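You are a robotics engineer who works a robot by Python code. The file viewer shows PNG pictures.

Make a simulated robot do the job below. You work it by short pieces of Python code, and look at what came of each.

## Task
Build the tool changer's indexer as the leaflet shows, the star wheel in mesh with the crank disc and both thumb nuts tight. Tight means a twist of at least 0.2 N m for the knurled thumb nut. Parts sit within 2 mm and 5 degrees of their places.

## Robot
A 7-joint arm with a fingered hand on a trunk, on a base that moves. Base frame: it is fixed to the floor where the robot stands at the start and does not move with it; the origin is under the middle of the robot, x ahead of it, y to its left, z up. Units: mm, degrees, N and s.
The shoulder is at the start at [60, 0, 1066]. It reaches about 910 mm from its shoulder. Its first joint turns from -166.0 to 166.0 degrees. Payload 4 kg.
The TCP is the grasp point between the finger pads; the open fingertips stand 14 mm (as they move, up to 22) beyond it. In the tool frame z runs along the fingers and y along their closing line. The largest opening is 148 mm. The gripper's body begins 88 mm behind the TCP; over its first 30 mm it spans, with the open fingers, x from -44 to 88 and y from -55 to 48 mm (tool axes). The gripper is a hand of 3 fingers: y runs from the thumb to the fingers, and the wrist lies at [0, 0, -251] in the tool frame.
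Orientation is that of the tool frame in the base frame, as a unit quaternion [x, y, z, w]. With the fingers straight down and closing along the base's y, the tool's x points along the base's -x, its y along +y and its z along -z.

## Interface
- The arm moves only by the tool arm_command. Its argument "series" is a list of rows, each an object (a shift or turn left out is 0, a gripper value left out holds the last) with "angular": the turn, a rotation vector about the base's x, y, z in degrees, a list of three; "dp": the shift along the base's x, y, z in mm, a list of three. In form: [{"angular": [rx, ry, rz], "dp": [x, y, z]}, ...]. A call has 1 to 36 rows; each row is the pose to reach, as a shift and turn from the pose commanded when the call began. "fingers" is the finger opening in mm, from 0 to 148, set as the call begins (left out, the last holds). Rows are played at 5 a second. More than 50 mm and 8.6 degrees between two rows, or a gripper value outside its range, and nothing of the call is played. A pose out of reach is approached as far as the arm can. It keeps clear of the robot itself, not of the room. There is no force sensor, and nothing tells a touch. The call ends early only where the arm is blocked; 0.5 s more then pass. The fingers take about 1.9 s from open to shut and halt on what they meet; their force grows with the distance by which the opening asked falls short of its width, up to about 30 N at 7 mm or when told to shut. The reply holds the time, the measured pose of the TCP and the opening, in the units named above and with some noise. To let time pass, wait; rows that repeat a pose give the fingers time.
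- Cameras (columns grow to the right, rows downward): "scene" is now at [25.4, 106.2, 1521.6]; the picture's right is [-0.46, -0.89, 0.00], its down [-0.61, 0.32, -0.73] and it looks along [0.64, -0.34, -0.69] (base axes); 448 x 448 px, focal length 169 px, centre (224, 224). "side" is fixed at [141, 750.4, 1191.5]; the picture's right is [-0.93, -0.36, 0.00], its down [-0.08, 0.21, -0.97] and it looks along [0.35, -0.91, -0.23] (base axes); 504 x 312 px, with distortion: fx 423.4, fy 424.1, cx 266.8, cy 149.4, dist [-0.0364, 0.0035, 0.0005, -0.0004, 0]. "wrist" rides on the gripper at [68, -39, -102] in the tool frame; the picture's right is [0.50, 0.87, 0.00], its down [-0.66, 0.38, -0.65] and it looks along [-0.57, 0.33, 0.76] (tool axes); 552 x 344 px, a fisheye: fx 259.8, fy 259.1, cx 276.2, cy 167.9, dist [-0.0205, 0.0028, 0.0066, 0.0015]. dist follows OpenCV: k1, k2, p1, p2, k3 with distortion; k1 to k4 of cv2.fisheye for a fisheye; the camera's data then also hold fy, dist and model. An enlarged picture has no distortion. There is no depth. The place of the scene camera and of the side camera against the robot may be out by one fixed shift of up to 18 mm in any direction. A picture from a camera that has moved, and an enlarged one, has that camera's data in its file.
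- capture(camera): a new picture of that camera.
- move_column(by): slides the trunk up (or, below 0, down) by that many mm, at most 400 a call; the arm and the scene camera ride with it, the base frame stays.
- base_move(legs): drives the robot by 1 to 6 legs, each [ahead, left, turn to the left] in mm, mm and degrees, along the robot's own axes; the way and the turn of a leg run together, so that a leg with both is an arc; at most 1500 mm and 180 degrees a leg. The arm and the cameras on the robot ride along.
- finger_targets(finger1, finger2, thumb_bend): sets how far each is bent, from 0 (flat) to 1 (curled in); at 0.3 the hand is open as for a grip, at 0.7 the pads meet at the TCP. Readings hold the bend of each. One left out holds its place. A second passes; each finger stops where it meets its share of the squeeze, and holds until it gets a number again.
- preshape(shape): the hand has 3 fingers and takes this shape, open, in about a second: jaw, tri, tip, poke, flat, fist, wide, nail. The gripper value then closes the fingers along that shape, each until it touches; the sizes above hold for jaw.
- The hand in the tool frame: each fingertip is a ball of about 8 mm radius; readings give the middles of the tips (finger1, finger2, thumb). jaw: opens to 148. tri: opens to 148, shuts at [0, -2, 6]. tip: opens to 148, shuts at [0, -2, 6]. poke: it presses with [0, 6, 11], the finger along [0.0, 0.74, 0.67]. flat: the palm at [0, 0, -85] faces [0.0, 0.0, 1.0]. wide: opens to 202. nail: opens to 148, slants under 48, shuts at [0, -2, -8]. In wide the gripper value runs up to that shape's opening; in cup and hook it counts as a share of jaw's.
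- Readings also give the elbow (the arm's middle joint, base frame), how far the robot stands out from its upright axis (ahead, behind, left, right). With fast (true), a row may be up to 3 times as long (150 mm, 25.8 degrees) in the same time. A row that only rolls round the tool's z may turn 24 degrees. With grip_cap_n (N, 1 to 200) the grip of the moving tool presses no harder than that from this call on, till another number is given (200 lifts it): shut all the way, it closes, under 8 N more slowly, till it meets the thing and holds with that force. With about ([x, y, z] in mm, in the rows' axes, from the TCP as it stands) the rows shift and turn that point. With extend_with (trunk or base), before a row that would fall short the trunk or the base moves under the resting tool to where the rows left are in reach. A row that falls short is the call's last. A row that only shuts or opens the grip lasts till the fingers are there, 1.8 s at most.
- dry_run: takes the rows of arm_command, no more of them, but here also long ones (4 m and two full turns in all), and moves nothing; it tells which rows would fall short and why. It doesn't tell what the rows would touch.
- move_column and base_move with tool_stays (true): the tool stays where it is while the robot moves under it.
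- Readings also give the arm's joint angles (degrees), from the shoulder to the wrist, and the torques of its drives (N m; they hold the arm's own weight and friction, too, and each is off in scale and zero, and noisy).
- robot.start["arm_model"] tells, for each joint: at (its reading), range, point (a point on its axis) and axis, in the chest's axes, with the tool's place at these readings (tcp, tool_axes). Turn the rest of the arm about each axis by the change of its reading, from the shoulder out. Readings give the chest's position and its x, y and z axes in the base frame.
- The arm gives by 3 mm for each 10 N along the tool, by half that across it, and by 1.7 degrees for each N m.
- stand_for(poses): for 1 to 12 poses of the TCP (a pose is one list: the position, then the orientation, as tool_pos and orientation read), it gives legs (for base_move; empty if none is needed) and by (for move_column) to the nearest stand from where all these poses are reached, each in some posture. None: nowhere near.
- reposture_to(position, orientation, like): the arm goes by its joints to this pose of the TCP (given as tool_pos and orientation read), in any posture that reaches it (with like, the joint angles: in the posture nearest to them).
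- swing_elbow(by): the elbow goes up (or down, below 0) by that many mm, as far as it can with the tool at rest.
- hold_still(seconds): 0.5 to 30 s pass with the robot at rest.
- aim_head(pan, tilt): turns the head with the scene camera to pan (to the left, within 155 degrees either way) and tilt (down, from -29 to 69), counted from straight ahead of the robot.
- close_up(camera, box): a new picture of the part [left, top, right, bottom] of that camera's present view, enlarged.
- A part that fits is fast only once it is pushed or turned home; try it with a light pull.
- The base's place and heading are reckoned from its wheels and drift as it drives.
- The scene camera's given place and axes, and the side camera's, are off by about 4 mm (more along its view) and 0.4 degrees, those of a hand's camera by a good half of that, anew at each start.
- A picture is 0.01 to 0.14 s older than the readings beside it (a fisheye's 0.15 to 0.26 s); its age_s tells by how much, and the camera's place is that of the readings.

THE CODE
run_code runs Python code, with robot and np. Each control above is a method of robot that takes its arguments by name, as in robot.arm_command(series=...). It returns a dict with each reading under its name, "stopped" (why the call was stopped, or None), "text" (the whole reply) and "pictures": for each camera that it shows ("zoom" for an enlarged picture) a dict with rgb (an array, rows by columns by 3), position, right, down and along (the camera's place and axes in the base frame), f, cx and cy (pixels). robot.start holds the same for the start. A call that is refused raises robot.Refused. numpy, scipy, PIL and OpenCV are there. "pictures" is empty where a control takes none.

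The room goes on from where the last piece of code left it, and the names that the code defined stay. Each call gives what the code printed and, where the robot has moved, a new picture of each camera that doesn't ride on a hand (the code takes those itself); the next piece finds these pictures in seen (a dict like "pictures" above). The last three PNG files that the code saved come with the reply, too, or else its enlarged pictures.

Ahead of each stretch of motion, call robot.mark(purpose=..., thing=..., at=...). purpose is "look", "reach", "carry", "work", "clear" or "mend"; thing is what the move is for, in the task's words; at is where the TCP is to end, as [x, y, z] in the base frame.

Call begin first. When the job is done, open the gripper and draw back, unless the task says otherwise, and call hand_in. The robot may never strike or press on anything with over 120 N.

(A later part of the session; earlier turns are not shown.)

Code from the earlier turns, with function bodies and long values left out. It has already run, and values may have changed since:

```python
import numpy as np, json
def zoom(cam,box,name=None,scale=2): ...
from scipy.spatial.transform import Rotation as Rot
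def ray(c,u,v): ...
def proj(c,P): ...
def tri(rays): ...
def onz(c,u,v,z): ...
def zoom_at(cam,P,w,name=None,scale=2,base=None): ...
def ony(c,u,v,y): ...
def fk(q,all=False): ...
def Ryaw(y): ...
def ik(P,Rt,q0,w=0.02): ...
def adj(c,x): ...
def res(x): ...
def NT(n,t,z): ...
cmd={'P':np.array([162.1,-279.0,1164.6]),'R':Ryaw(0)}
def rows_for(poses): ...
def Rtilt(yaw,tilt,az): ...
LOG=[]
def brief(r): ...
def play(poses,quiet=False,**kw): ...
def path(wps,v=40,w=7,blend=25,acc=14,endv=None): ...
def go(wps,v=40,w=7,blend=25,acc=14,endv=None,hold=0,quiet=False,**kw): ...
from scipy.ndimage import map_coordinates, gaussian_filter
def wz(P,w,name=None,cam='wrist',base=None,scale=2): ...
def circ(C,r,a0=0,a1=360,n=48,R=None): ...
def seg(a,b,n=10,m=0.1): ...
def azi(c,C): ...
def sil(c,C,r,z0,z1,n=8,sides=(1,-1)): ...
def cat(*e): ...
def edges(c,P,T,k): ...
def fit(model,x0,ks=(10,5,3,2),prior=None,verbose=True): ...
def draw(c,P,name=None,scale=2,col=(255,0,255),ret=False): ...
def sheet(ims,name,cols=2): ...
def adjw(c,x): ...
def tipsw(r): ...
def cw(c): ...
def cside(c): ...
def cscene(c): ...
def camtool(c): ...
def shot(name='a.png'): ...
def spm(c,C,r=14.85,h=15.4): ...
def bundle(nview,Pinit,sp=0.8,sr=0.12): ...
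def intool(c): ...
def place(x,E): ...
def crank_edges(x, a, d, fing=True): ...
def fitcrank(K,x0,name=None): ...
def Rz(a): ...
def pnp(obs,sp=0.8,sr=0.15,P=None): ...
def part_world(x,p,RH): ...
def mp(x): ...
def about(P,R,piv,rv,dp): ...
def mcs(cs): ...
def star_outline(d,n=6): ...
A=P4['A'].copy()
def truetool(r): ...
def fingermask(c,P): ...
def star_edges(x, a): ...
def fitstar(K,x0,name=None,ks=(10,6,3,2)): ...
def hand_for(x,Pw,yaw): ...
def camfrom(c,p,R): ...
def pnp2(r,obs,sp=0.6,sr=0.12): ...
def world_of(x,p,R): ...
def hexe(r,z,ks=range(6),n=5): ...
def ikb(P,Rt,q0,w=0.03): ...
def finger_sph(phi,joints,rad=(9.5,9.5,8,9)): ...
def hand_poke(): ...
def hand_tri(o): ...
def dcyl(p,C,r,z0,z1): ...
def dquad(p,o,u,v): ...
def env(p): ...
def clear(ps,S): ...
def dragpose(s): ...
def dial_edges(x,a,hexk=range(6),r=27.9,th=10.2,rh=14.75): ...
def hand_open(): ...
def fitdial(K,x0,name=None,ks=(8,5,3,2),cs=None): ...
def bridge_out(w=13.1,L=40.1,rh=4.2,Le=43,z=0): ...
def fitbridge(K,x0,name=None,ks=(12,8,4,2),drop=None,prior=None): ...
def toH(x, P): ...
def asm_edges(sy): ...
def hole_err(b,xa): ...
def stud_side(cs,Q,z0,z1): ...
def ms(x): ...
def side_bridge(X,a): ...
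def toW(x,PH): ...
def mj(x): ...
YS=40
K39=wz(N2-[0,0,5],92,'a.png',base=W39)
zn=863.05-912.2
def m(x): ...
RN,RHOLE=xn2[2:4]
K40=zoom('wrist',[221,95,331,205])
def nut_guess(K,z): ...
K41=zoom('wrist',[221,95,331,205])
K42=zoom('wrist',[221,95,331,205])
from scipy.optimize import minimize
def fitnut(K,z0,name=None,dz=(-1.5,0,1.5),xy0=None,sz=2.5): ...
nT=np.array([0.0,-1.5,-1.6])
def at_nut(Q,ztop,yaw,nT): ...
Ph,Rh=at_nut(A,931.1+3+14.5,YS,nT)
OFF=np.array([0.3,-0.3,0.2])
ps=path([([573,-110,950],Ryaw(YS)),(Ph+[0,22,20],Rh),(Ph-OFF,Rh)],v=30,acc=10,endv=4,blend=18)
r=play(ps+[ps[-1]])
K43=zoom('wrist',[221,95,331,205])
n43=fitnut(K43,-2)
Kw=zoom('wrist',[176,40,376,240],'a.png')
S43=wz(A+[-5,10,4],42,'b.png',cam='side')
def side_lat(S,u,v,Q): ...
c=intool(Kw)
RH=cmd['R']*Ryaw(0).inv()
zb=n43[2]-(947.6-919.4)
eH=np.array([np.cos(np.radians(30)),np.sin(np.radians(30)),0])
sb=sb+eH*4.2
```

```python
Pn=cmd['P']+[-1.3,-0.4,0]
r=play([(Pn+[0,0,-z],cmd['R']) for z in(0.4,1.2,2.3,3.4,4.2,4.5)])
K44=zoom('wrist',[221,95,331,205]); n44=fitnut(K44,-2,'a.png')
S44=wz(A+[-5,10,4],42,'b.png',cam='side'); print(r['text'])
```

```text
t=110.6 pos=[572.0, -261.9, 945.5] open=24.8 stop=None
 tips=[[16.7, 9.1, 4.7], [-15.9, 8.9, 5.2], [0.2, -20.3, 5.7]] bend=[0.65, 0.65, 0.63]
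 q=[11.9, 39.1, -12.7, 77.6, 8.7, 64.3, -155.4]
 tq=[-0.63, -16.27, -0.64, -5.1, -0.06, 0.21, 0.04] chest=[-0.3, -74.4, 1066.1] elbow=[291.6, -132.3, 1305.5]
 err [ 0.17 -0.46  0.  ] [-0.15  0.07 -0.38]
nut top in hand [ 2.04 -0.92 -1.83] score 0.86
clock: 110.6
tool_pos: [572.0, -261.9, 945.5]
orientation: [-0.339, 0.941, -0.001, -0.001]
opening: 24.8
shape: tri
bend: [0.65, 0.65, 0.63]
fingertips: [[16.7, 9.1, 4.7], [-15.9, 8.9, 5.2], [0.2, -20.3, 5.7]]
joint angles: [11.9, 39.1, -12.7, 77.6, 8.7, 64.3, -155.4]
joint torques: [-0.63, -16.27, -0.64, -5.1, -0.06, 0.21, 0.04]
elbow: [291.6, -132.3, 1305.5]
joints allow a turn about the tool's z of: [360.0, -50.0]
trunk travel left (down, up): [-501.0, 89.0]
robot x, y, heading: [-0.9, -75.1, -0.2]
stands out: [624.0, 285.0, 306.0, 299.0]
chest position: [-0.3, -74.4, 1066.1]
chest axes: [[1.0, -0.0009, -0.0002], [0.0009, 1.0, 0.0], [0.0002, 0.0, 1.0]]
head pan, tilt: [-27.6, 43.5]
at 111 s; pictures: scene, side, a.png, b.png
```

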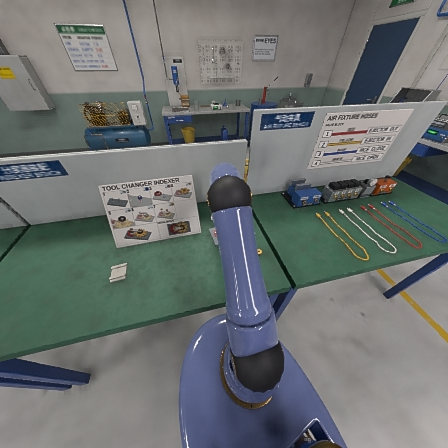

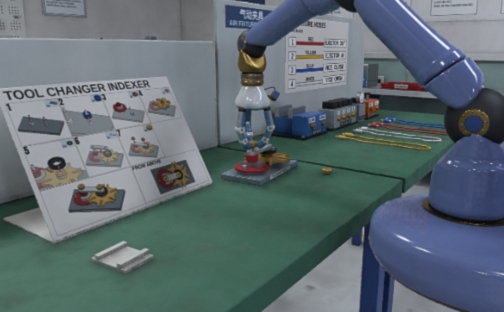

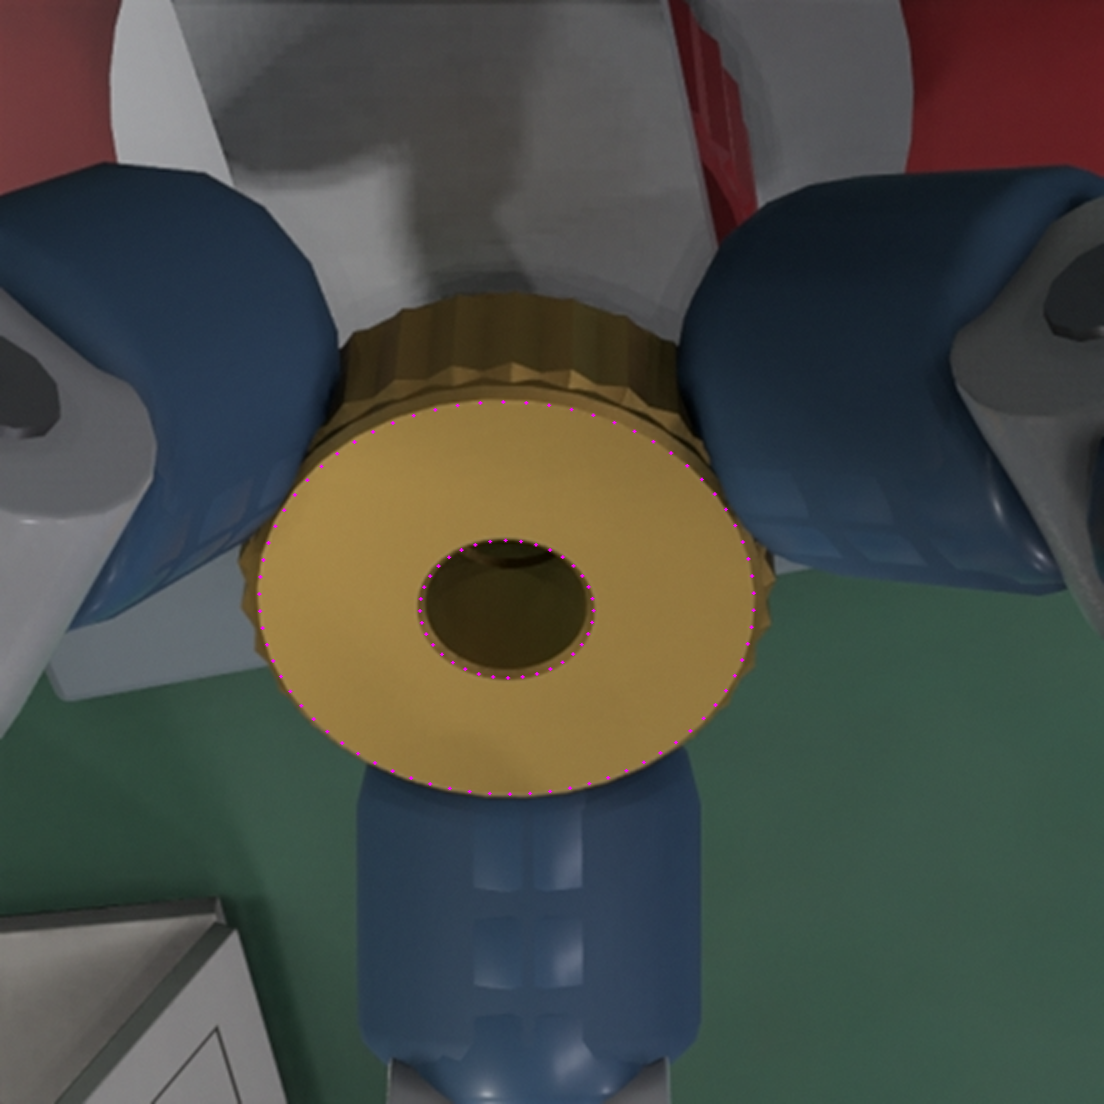

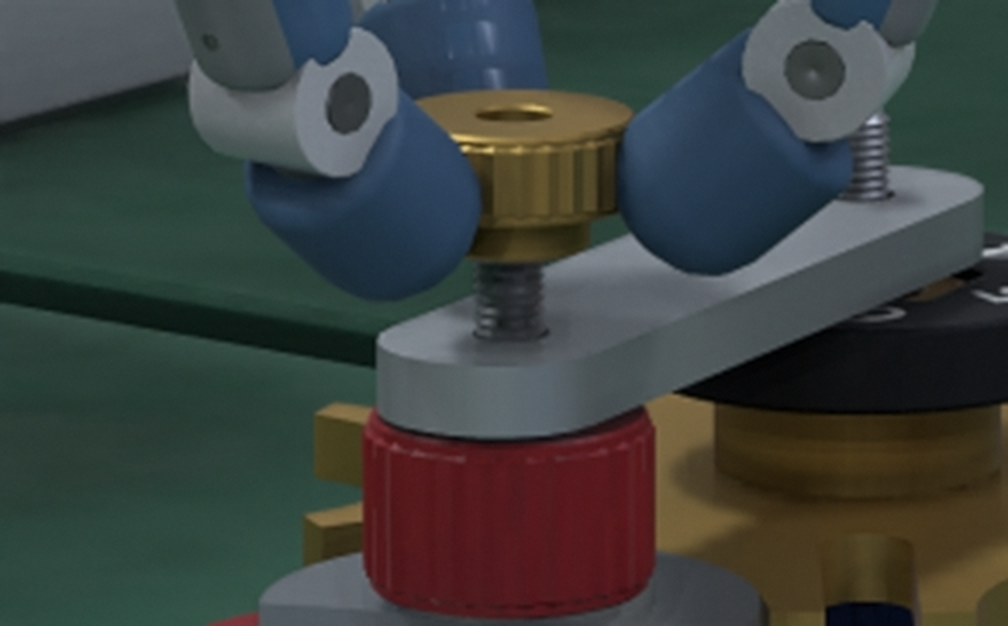

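```python
print(cmd, nT)
S=wz(A+[-5,10,4],42,'b.png',cam='side')
K=zoom('wrist',[221,95,331,205],'a.png')
```

```text
{'P': array([ 571.83, -261.44,  945.5 ]), 'R': Rotation.from_matrix(array([[-0.77, -0.64,  0.  ],
                            [-0.64,  0.77,  0.  ],
                            [-0.  ,  0.  , -1.  ]]))} [ 0.  -1.5 -1.6]
at 111 s; pictures: b.png, a.png
```

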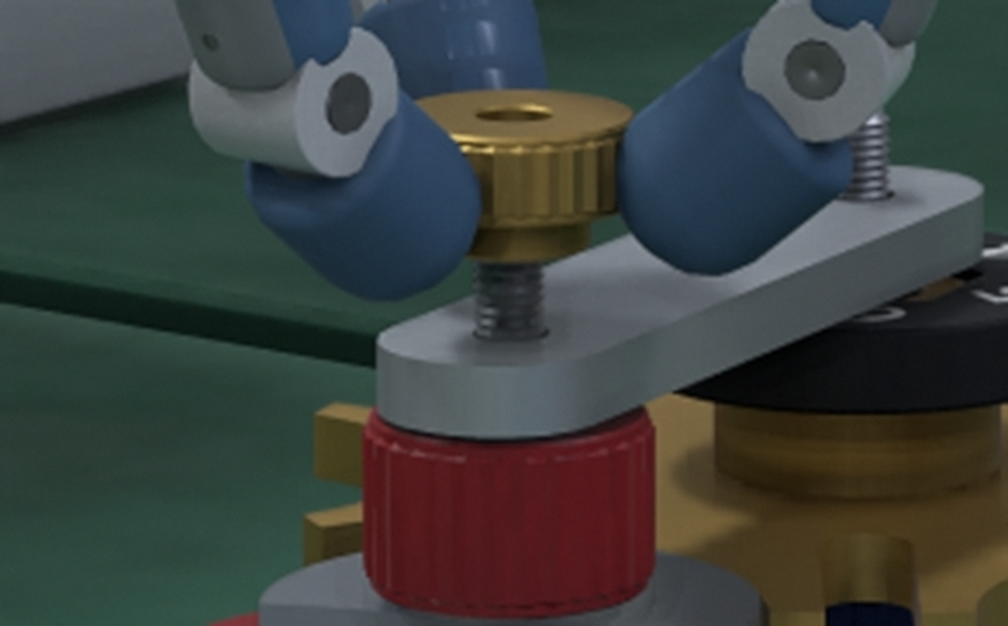

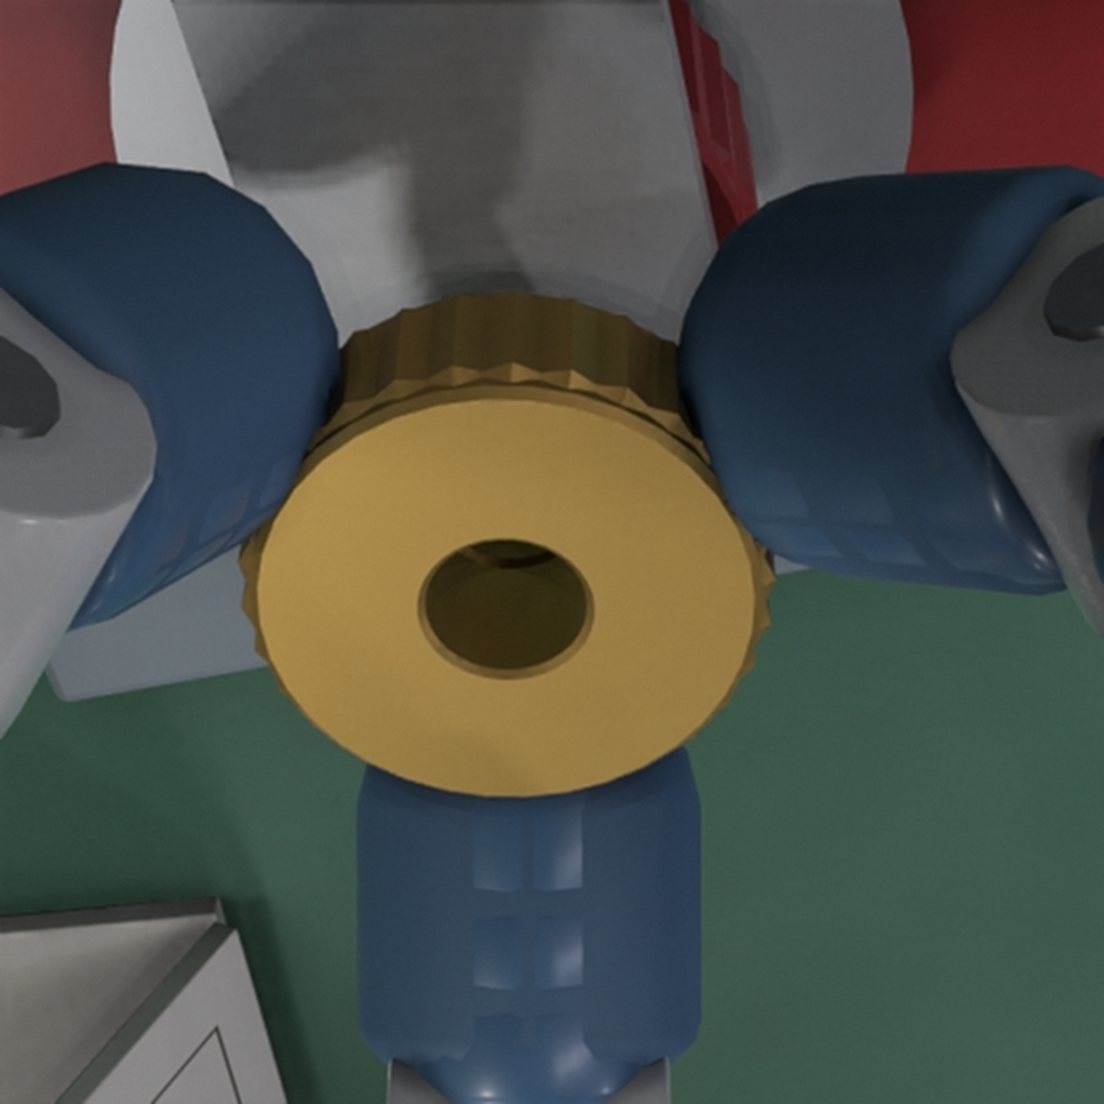

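```python
for P,R,r in LOG[-3:]: print(P, r['tool_pos'], r['joint torques'], r['fingertips'])
Pn=cmd['P']+[0.5,0.2,-2.0]
robot.mark(purpose='carry',thing='thumb nut',at=[float(x) for x in Pn])
r=play([(cmd['P']+[0.5,0.2,-0.8],cmd['R']),(Pn,cmd['R'])])
S=wz(A+[-5,10,4],42,'b.png',cam='side')
K=zoom('wrist',[221,95,331,205]); C=fitnut(K,-1.8,'a.png',xy0=[2,-1])
```

```text
[573.07 -56.09 883.45] [572.9, -57.1, 883.5] [-0.21, -15.0, -0.57, -5.54, -0.09, 0.05, 0.05] [[16.0, 9.2, 6.3], [-15.9, 8.9, 5.2], [-0.7, -20.6, 5.2]]
[ 573.13 -261.04  950.  ] [575.0, -260.1, 948.8] [-0.42, -16.51, -0.82, -5.7, -0.09, -0.09, 0.06] [[16.7, 9.1, 4.7], [-15.9, 8.9, 5.2], [-0.4, -20.0, 6.3]]
[ 571.83 -261.44  945.5 ] [572.0, -261.9, 945.5] [-0.63, -16.27, -0.64, -5.1, -0.06, 0.21, 0.04] [[16.7, 9.1, 4.7], [-15.9, 8.9, 5.2], [0.2, -20.3, 5.7]]
t=111.5 pos=[571.9, -261.5, 944.0] open=24.8 stop=None
 tips=[[16.7, 9.1, 4.7], [-15.9, 8.9, 5.2], [0.2, -20.3, 5.7]] bend=[0.65, 0.65, 0.63]
 q=[12.0, 39.3, -12.7, 77.5, 8.8, 64.1, -155.4]
 tq=[-0.42, -15.99, -0.57, -6.01, -0.01, -0.04, 0.01] chest=[-0.3, -74.4, 1066.1] elbow=[295.2, -131.4, 1305.7]
 err [-0.43 -0.26  0.5 ] [-0.15  0.07 -0.38]
nut top in hand [ 2.06 -0.96 -1.87] score 0.87
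at 111 s; pictures: scene, side, b.png, a.png
```

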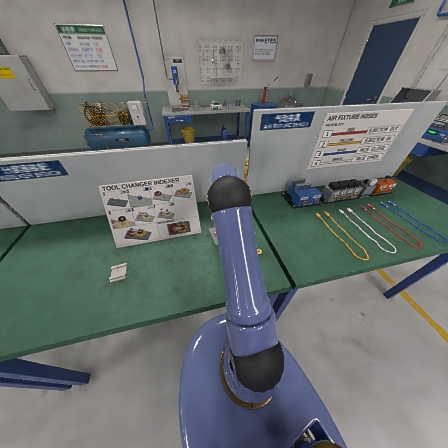

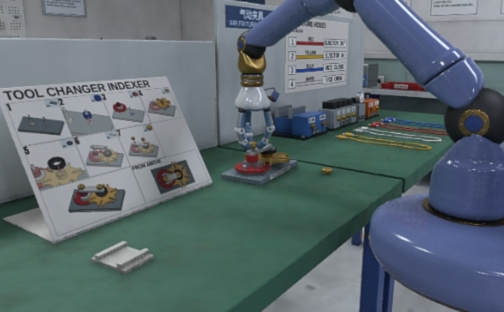

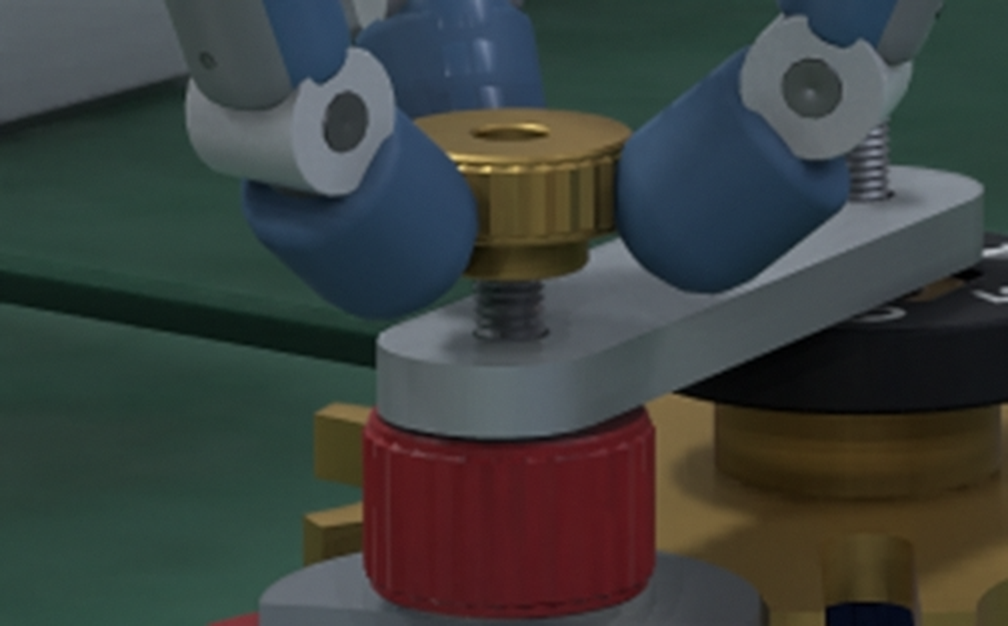

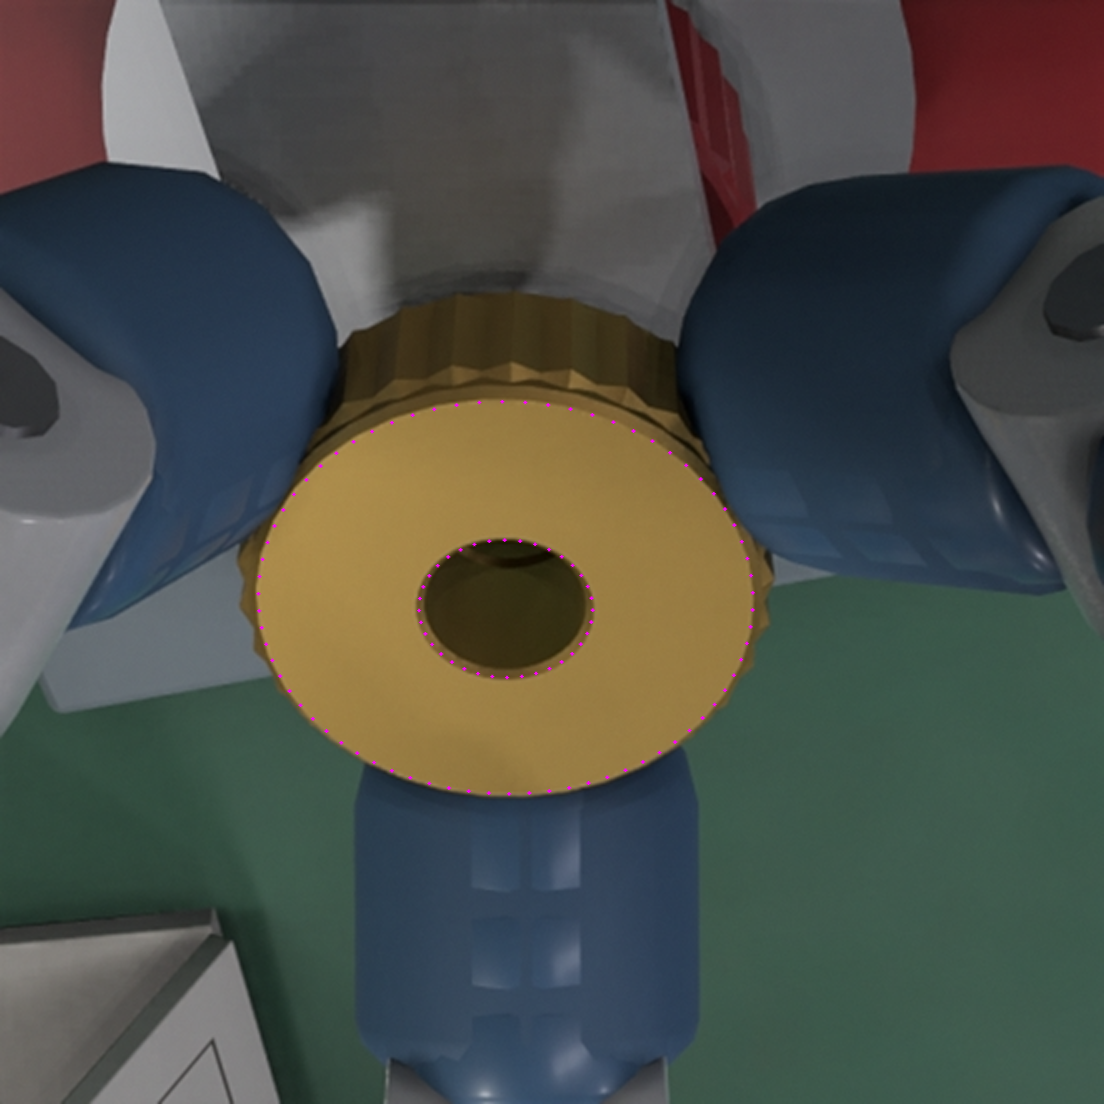

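```python
Pn=cmd['P']+[0,0,-2.0]
robot.mark(purpose='carry',thing='thumb nut',at=[float(x) for x in Pn])
r=play([(Pn,cmd['R'])])
S=wz(A+[-5,10,4],42,'b.png',cam='side')
K=zoom('wrist',[221,95,331,205]); C=fitnut(K,-1.8,'a.png',xy0=[2,-1])
```

```text
t=112.1 pos=[572.9, -261.4, 941.8] open=24.0 stop=None
 tips=[[16.4, 8.3, 6.0], [-15.9, 9.6, 5.8], [0.2, -20.3, 5.7]] bend=[0.65, 0.65, 0.63]
 q=[12.0, 39.5, -12.6, 77.6, 8.8, 63.9, -155.4]
 tq=[-0.5, -16.42, -0.72, -5.19, -0.1, 0.26, 0.05] chest=[-0.2, -74.4, 1066.1] elbow=[296.6, -133.2, 1303.3]
 err [ 0.57 -0.16  0.3 ] [-0.15  0.07 -0.38]
nut top in hand [ 2.06 -0.91 -2.37] score 0.86
at 112 s; pictures: scene, side, b.png, a.png
```

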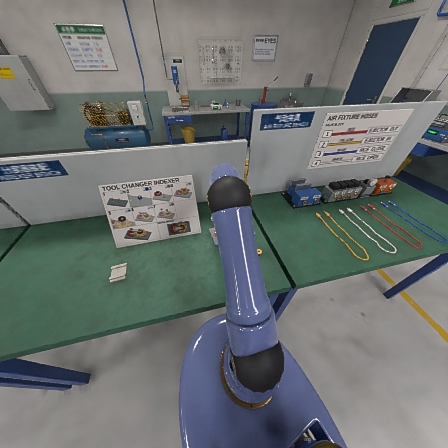

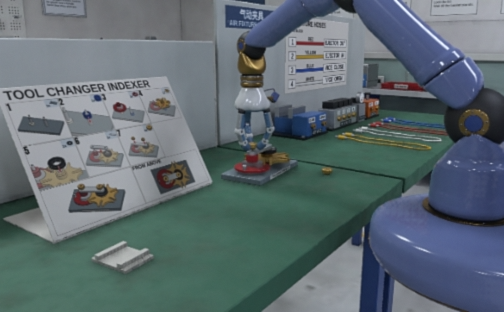

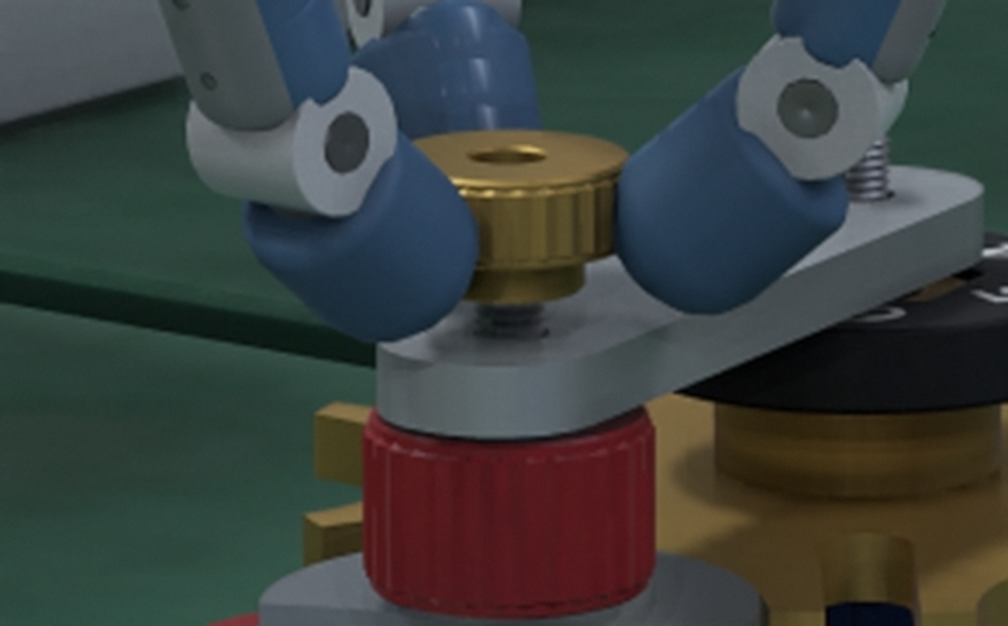

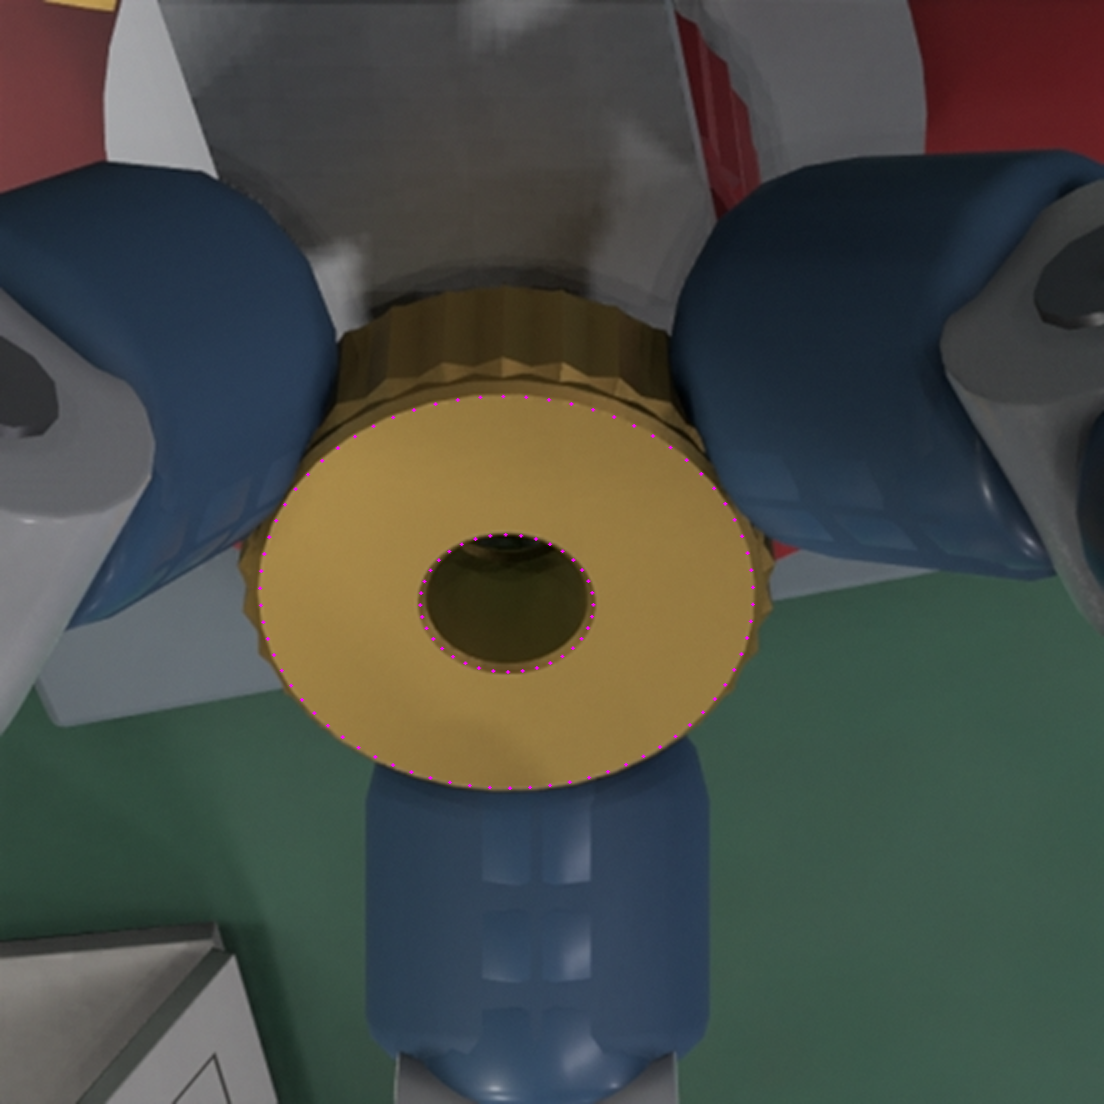

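```python
am=robot.start['arm_model']
print([j['range'] for j in am['joints']] if 'joints' in am else am)
print(r['text'])
nT=np.array([0.3,-1.4,-2.2])
QA=cmd['P'][:2]+Rz(40).apply(nT)[:2]; print('axis',QA)
def prof(total,w,acc):
    n=1
    while True:
        k=np.arange(n)+0.5; sp=np.minimum(np.minimum(k*acc,(n-k)*acc),w)
        if sp.sum()>=abs(total)*0.999: break
        n+=1
    return np.cumsum(sp)/sp.sum()
def twist_rows(Q,y0,y1,z1,nT,w=22,acc=9,zf=None):
    s=prof(y1-y0,w,acc); z0=cmd['P'][2]; rows=[]; ps=[]
    off0=cmd['P'][:2]-(Q[:2]-Rz(y0).apply(nT)[:2])
    for f in s:
        y=y0+(y1-y0)*f; g=f if zf is None else zf(f)
        P=np.r_[Q[:2]-Rz(y).apply(nT)[:2]+off0*(1-f),z0+(z1-z0)*g]
        rows.append({'dp':[float(x) for x in P-cmd['P']],'angular':[0.,0.,float(y-y0)]}); ps.append((P,Ryaw(y)))
    return rows,ps
rows,ps=twist_rows(QA,40,-300,940.0,nT)
print(len(rows)); print(robot.dry_run(series=rows)['text'])
print(clear(ps,hand_tri(44)))
```

```text
{'at': [4.96, -19.73, -48.65, 105.22, -14.68, 88.17, -141.41], 'range': [[-164.0, 164.0], [-84.0, 118.0], [-147.0, 147.0], [2.0, 147.0], [-164.0, 164.0], [-115.0, 115.0], [-172.0, 172.0]], 'point': [[60.1, 0.0, -161.7], [60.1, 0.0, 0.2], [26.1, 2.9, 95.2], [-32.9, -19.5, 325.2], [25.1, -107.0, 357.2], [162.2, -278.8, 350.2], [162.2, -278.8, 280.2]], 'axis': [[-0.0001, 0.0, -1.0], [0.0864, 0.9963, 0.0], [-0.3362, 0.0291, 0.9413], [0.7611, 0.5971, 0.2534], [0.6235, -0.7812, -0.032], [0.7816, 0.6238, 0.0], [0.0, 0.0, -1.0]], 'slides': [False, False, False, False, False, False, False], 'tcp': [162.2, -278.8, 99.5], 'tool_axes': [[-1.0, 0.0, 0.0], [0.0, 1.0, 0.0], [0.0, 0.0, -1.0]]}
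clock: 112.1
tool_pos: [572.9, -261.4, 941.8]
orientation: [-0.339, 0.941, -0.001, -0.001]
opening: 24.0
shape: tri
bend: [0.65, 0.65, 0.63]
fingertips: [[16.4, 8.3, 6.0], [-15.9, 9.6, 5.8], [0.2, -20.3, 5.7]]
joint angles: [12.0, 39.5, -12.6, 77.6, 8.8, 63.9, -155.4]
joint torques: [-0.5, -16.42, -0.72, -5.19, -0.1, 0.26, 0.05]
elbow: [296.6, -133.2, 1303.3]
joints allow a turn about the tool's z of: [360.0, -50.0]
trunk travel left (down, up): [-501.0, 89.0]
robot x, y, heading: [-0.9, -75.1, -0.1]
stands out: [625.0, 285.0, 306.0, 299.0]
chest position: [-0.2, -74.4, 1066.1]
chest axes: [[1.0, -0.0008, -0.0002], [0.0008, 1.0, 0.0], [0.0002, 0.0, 1.0]]
head pan, tilt: [-27.6, 43.5]
axis [ 573.46 -262.12]
18
every row is in reach
fingertips at the last pose, as now bent (base frame): [[558.0, -271.0, 934.0], [573.0, -243.0, 934.0], [591.0, -272.0, 934.0]]
{'A': (13.1, 16), 'disc': (33.0, 16), 'B': (30.6, 13), 'star': (35.7, 16), 'plate': (59.0, 16), 'leaflet': (78.7, 10), 'wall': (194.1, 12)}
at 112 s; pictures: scene, side
```

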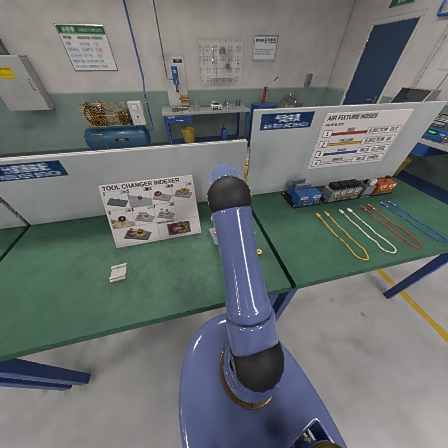

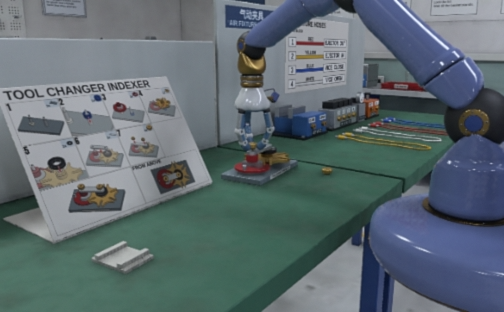

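```python
def twist(Q,y0,y1,z1,nT,w=22,acc=9,zf=None,quiet=False,**kw):
    rows,ps=twist_rows(Q,y0,y1,z1,nT,w,acc,zf)
    try:
        r=robot.arm_command(series=rows,**kw)
    except robot.Refused as e:
        print('refused:',e); r=robot.arm_command(series=rows,fast=True,**kw)
    cmd['P']=np.array(ps[-1][0]);cmd['R']=ps[-1][1]
    LOG.append((cmd['P'].copy(),cmd['R'],{k:v for k,v in r.items() if k!='pictures'}))
    if not quiet:
        print(brief(r)); print(' err',np.array(r['tool_pos'])-cmd['P'],(Rot.from_quat(r['orientation'])*cmd['R'].inv()).as_rotvec(degrees=True))
    if r['stopped'] or 'short' in r['text']: print('!!',r['text'])
    return r
S0=S
rows,ps=twist_rows(QA,40,-270,940.0,nT,w=18)
robot.mark(purpose='work',thing='thumb nut',at=[float(x) for x in ps[-1][0]])
r=twist(QA,40,-270,940.0,nT,w=18)
S=wz(A+[-5,10,4],42,'b.png',cam='side')
K=zoom('wrist',[221,95,331,205]); C=fitnut(K,-2.2,'a.png',xy0=[2,-1])
```

```text
t=116.5 pos=[572.6, -263.2, 940.5] open=23.3 stop=None
 tips=[[15.5, 8.7, 5.7], [-15.9, 9.6, 5.8], [0.2, -20.3, 5.7]] bend=[0.65, 0.64, 0.63]
 q=[-17.2, 61.2, -73.3, 78.1, 58.2, 81.5, 126.4]
 tq=[-0.79, -15.14, -4.83, -2.61, -0.19, 0.79, 0.07] chest=[0.4, -74.2, 1067.1] elbow=[356.3, -18.7, 1222.5]
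 err [ 0.54 -0.78  0.5 ] [ 0.   -0.16 -0.65]
nut top in hand [ 2.59 -1.32 -2.2 ] score 0.53
at 117 s; pictures: scene, side, b.png, a.png
```

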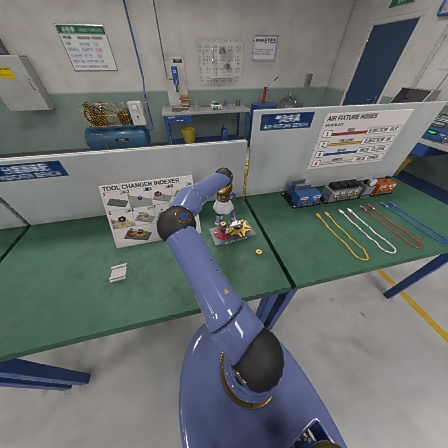

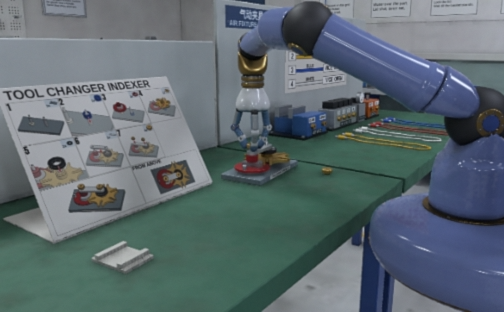

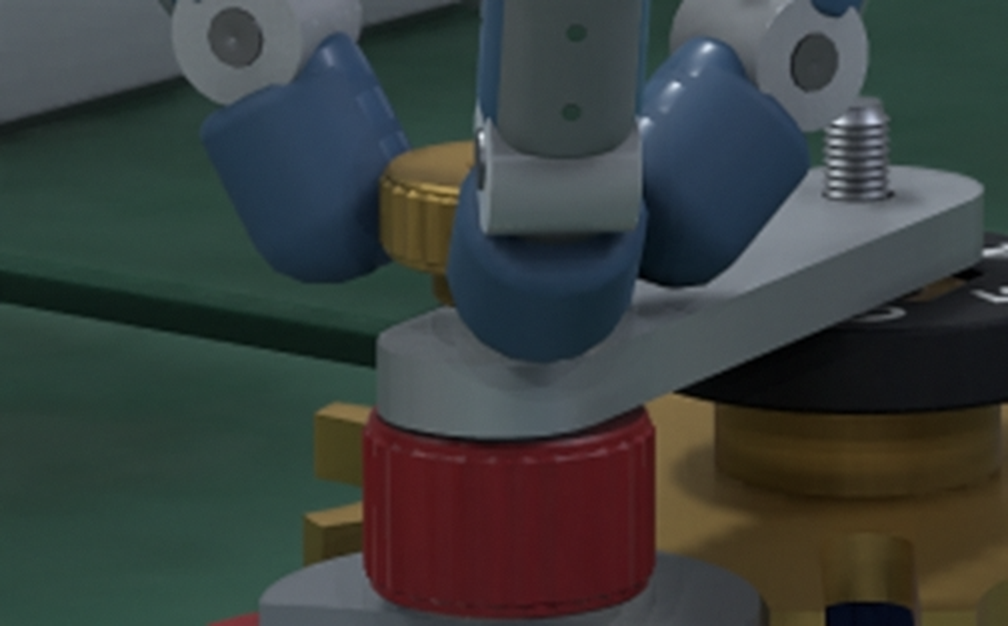

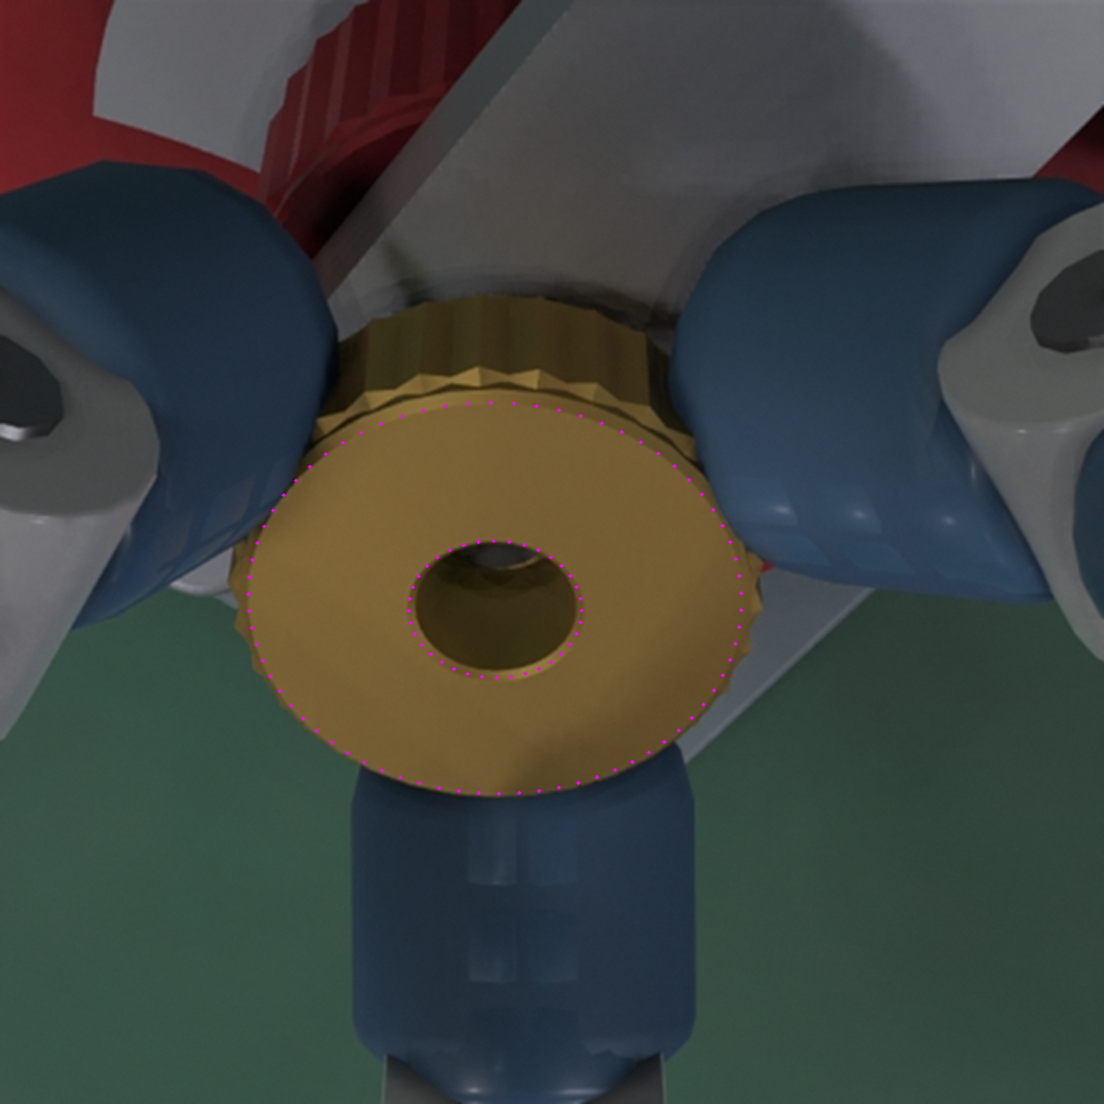

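```python
for P,R,r_ in LOG:
    if r_.get('shape')=='tri': print(r_['clock'],r_['opening'],r_['fingertips'],r_['bend'])
S1=S
def zline(S,u,v,Q): 
    return side_lat(S,u,v,Q)
print(side_lat(S0,507,155,A), side_lat(S0,510,334,A))
```

```text
28.7 54.5 [[30.3, 16.6, 5.7], [-30.1, 17.3, 6.3], [-0.1, -34.8, 5.8]] [0.56, 0.56, 0.55]
29.4 43.6 [[25.5, 14.8, 5.9], [-24.7, 14.4, 5.6], [0.2, -28.7, 5.7]] [0.59, 0.59, 0.58]
31.1 30.7 [[17.1, 10.3, 5.0], [-19.0, 12.5, 5.5], [0.2, -22.4, 4.6]] [0.64, 0.62, 0.62]
33.1 30.7 [[17.0, 9.5, 5.2], [-20.3, 11.1, 4.7], [0.2, -22.4, 4.6]] [0.64, 0.62, 0.62]
36.5 30.0 [[17.4, 9.0, 4.9], [-20.3, 11.1, 4.7], [0.2, -22.4, 4.6]] [0.64, 0.62, 0.62]
38.4 29.2 [[17.1, 10.6, 5.8], [-20.3, 11.1, 4.7], [0.2, -22.4, 4.6]] [0.64, 0.62, 0.62]
39.7 28.8 [[17.1, 10.6, 5.8], [-20.3, 11.1, 4.7], [0.7, -21.9, 5.2]] [0.64, 0.62, 0.62]
41.6 58.8 [[33.5, 18.9, 5.5], [-35.0, 20.1, 6.1], [-0.1, -35.0, 5.7]] [0.54, 0.52, 0.55]
46.8 55.1 [[31.0, 17.5, 5.5], [-30.5, 17.2, 5.8], [-0.1, -35.0, 5.7]] [0.55, 0.55, 0.55]
65.5 69.7 [[37.5, 20.7, 5.0], [-36.1, 20.7, 6.2], [-0.5, -43.3, 6.1]] [0.52, 0.52, 0.51]
66.8 52.7 [[31.6, 18.5, 5.2], [-28.6, 17.3, 4.9], [0.3, -32.3, 6.4]] [0.55, 0.56, 0.57]
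68.4 51.3 [[29.4, 18.1, 6.5], [-28.6, 17.3, 4.9], [0.5, -31.5, 6.7]] [0.56, 0.56, 0.57]
71.5 51.3 [[29.4, 18.1, 6.5], [-28.6, 17.3, 4.9], [0.5, -31.5, 6.7]] [0.56, 0.56, 0.57]
73.3 50.7 [[29.4, 18.1, 6.5], [-28.2, 16.9, 6.0], [0.5, -31.5, 6.7]] [0.56, 0.56, 0.57]
103.1 42.6 [[20.3, 12.0, 4.5], [-21.8, 11.3, 5.0], [0.3, -31.0, 6.1]] [0.61, 0.61, 0.57]
104.6 25.2 [[15.5, 9.0, 4.8], [-15.9, 8.9, 5.2], [-0.7, -20.6, 5.2]] [0.65, 0.65, 0.63]
106.1 25.1 [[16.0, 9.2, 6.3], [-15.9, 8.9, 5.2], [-0.7, -20.6, 5.2]] [0.65, 0.65, 0.63]
109.2 24.7 [[16.7, 9.1, 4.7], [-15.9, 8.9, 5.2], [-0.4, -20.0, 6.3]] [0.65, 0.65, 0.63]
110.6 24.8 [[16.7, 9.1, 4.7], [-15.9, 8.9, 5.2], [0.2, -20.3, 5.7]] [0.65, 0.65, 0.63]
111.5 24.8 [[16.7, 9.1, 4.7], [-15.9, 8.9, 5.2], [0.2, -20.3, 5.7]] [0.65, 0.65, 0.63]
112.1 24.0 [[16.4, 8.3, 6.0], [-15.9, 9.6, 5.8], [0.2, -20.3, 5.7]] [0.65, 0.65, 0.63]
116.5 23.3 [[15.5, 8.7, 5.7], [-15.9, 9.6, 5.8], [0.2, -20.3, 5.7]] [0.65, 0.64, 0.63]
(np.float64(0.19135082301317555), np.float64(940.2179641416577), array([0.92, 0.39, 0.  ])) (np.float64(0.00237107273526186), np.float64(919.909167733327), array([0.92, 0.39, 0.  ]))
at 117 s; pictures: none, as the robot has not moved
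```

```python
def twist(Q,y0,y1,z1,nT,w=22,acc=9,zf=None,quiet=False,pre=0,post=0,**kw):
    rows,ps=twist_rows(Q,y0,y1,z1,nT,w,acc,zf)
    rows=[{'dp':[0.,0.,0.],'angular':[0.,0.,0.]}]*pre+rows+[rows[-1]]*post
    try:
        r=robot.arm_command(series=rows,**kw)
    except robot.Refused as e:
        print('refused:',e); r=robot.arm_command(series=rows,fast=True,**kw)
    cmd['P']=np.array(ps[-1][0]);cmd['R']=ps[-1][1]
    LOG.append((cmd['P'].copy(),cmd['R'],{k:v for k,v in r.items() if k!='pictures'}))
    if not quiet:
        print(brief(r)); print(' err',np.array(r['tool_pos'])-cmd['P'],(Rot.from_quat(r['orientation'])*cmd['R'].inv()).as_rotvec(degrees=True))
    if r['stopped'] or 'short' in r['text']: print('!!',r['text'])
    return r
rows,ps=twist_rows(QA,-270,40,939.6,nT,w=23,acc=11)
print(robot.dry_run(series=rows)['text'])
robot.mark(purpose='work',thing='thumb nut',at=[float(x) for x in ps[-1][0]])
r=twist(QA,-270,40,939.6,nT,w=23,acc=11,pre=1,fingers=40)
S=wz(A+[-5,10,4],42,'b.png',cam='side')
K=zoom('wrist',[221,95,331,205]); C=fitnut(K,-2.2,'a.png',xy0=[2,-1])
```

```text
every row is in reach
fingertips at the last pose, as now bent (base frame): [[555.0, -264.0, 934.0], [579.0, -244.0, 934.0], [586.0, -277.0, 934.0]]
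t=121.2 pos=[573.0, -262.4, 939.5] open=39.3 stop=None
 tips=[[23.8, 13.2, 7.0], [-24.0, 13.4, 5.7], [-0.8, -28.3, 6.0]] bend=[0.59, 0.59, 0.59]
 q=[11.5, 39.8, -13.5, 77.6, 9.6, 63.8, -156.2]
 tq=[-0.91, -16.43, -0.72, -5.55, -0.14, -0.13, -0.01] chest=[0.2, -75.1, 1065.4] elbow=[296.2, -131.9, 1302.3]
 err [ 0.67 -1.16 -0.1 ] [-0.04  0.11 -0.12]
nut top in hand [ 2.23 -0.79 -1.04] score 0.87
at 121 s; pictures: scene, side, b.png, a.png
```

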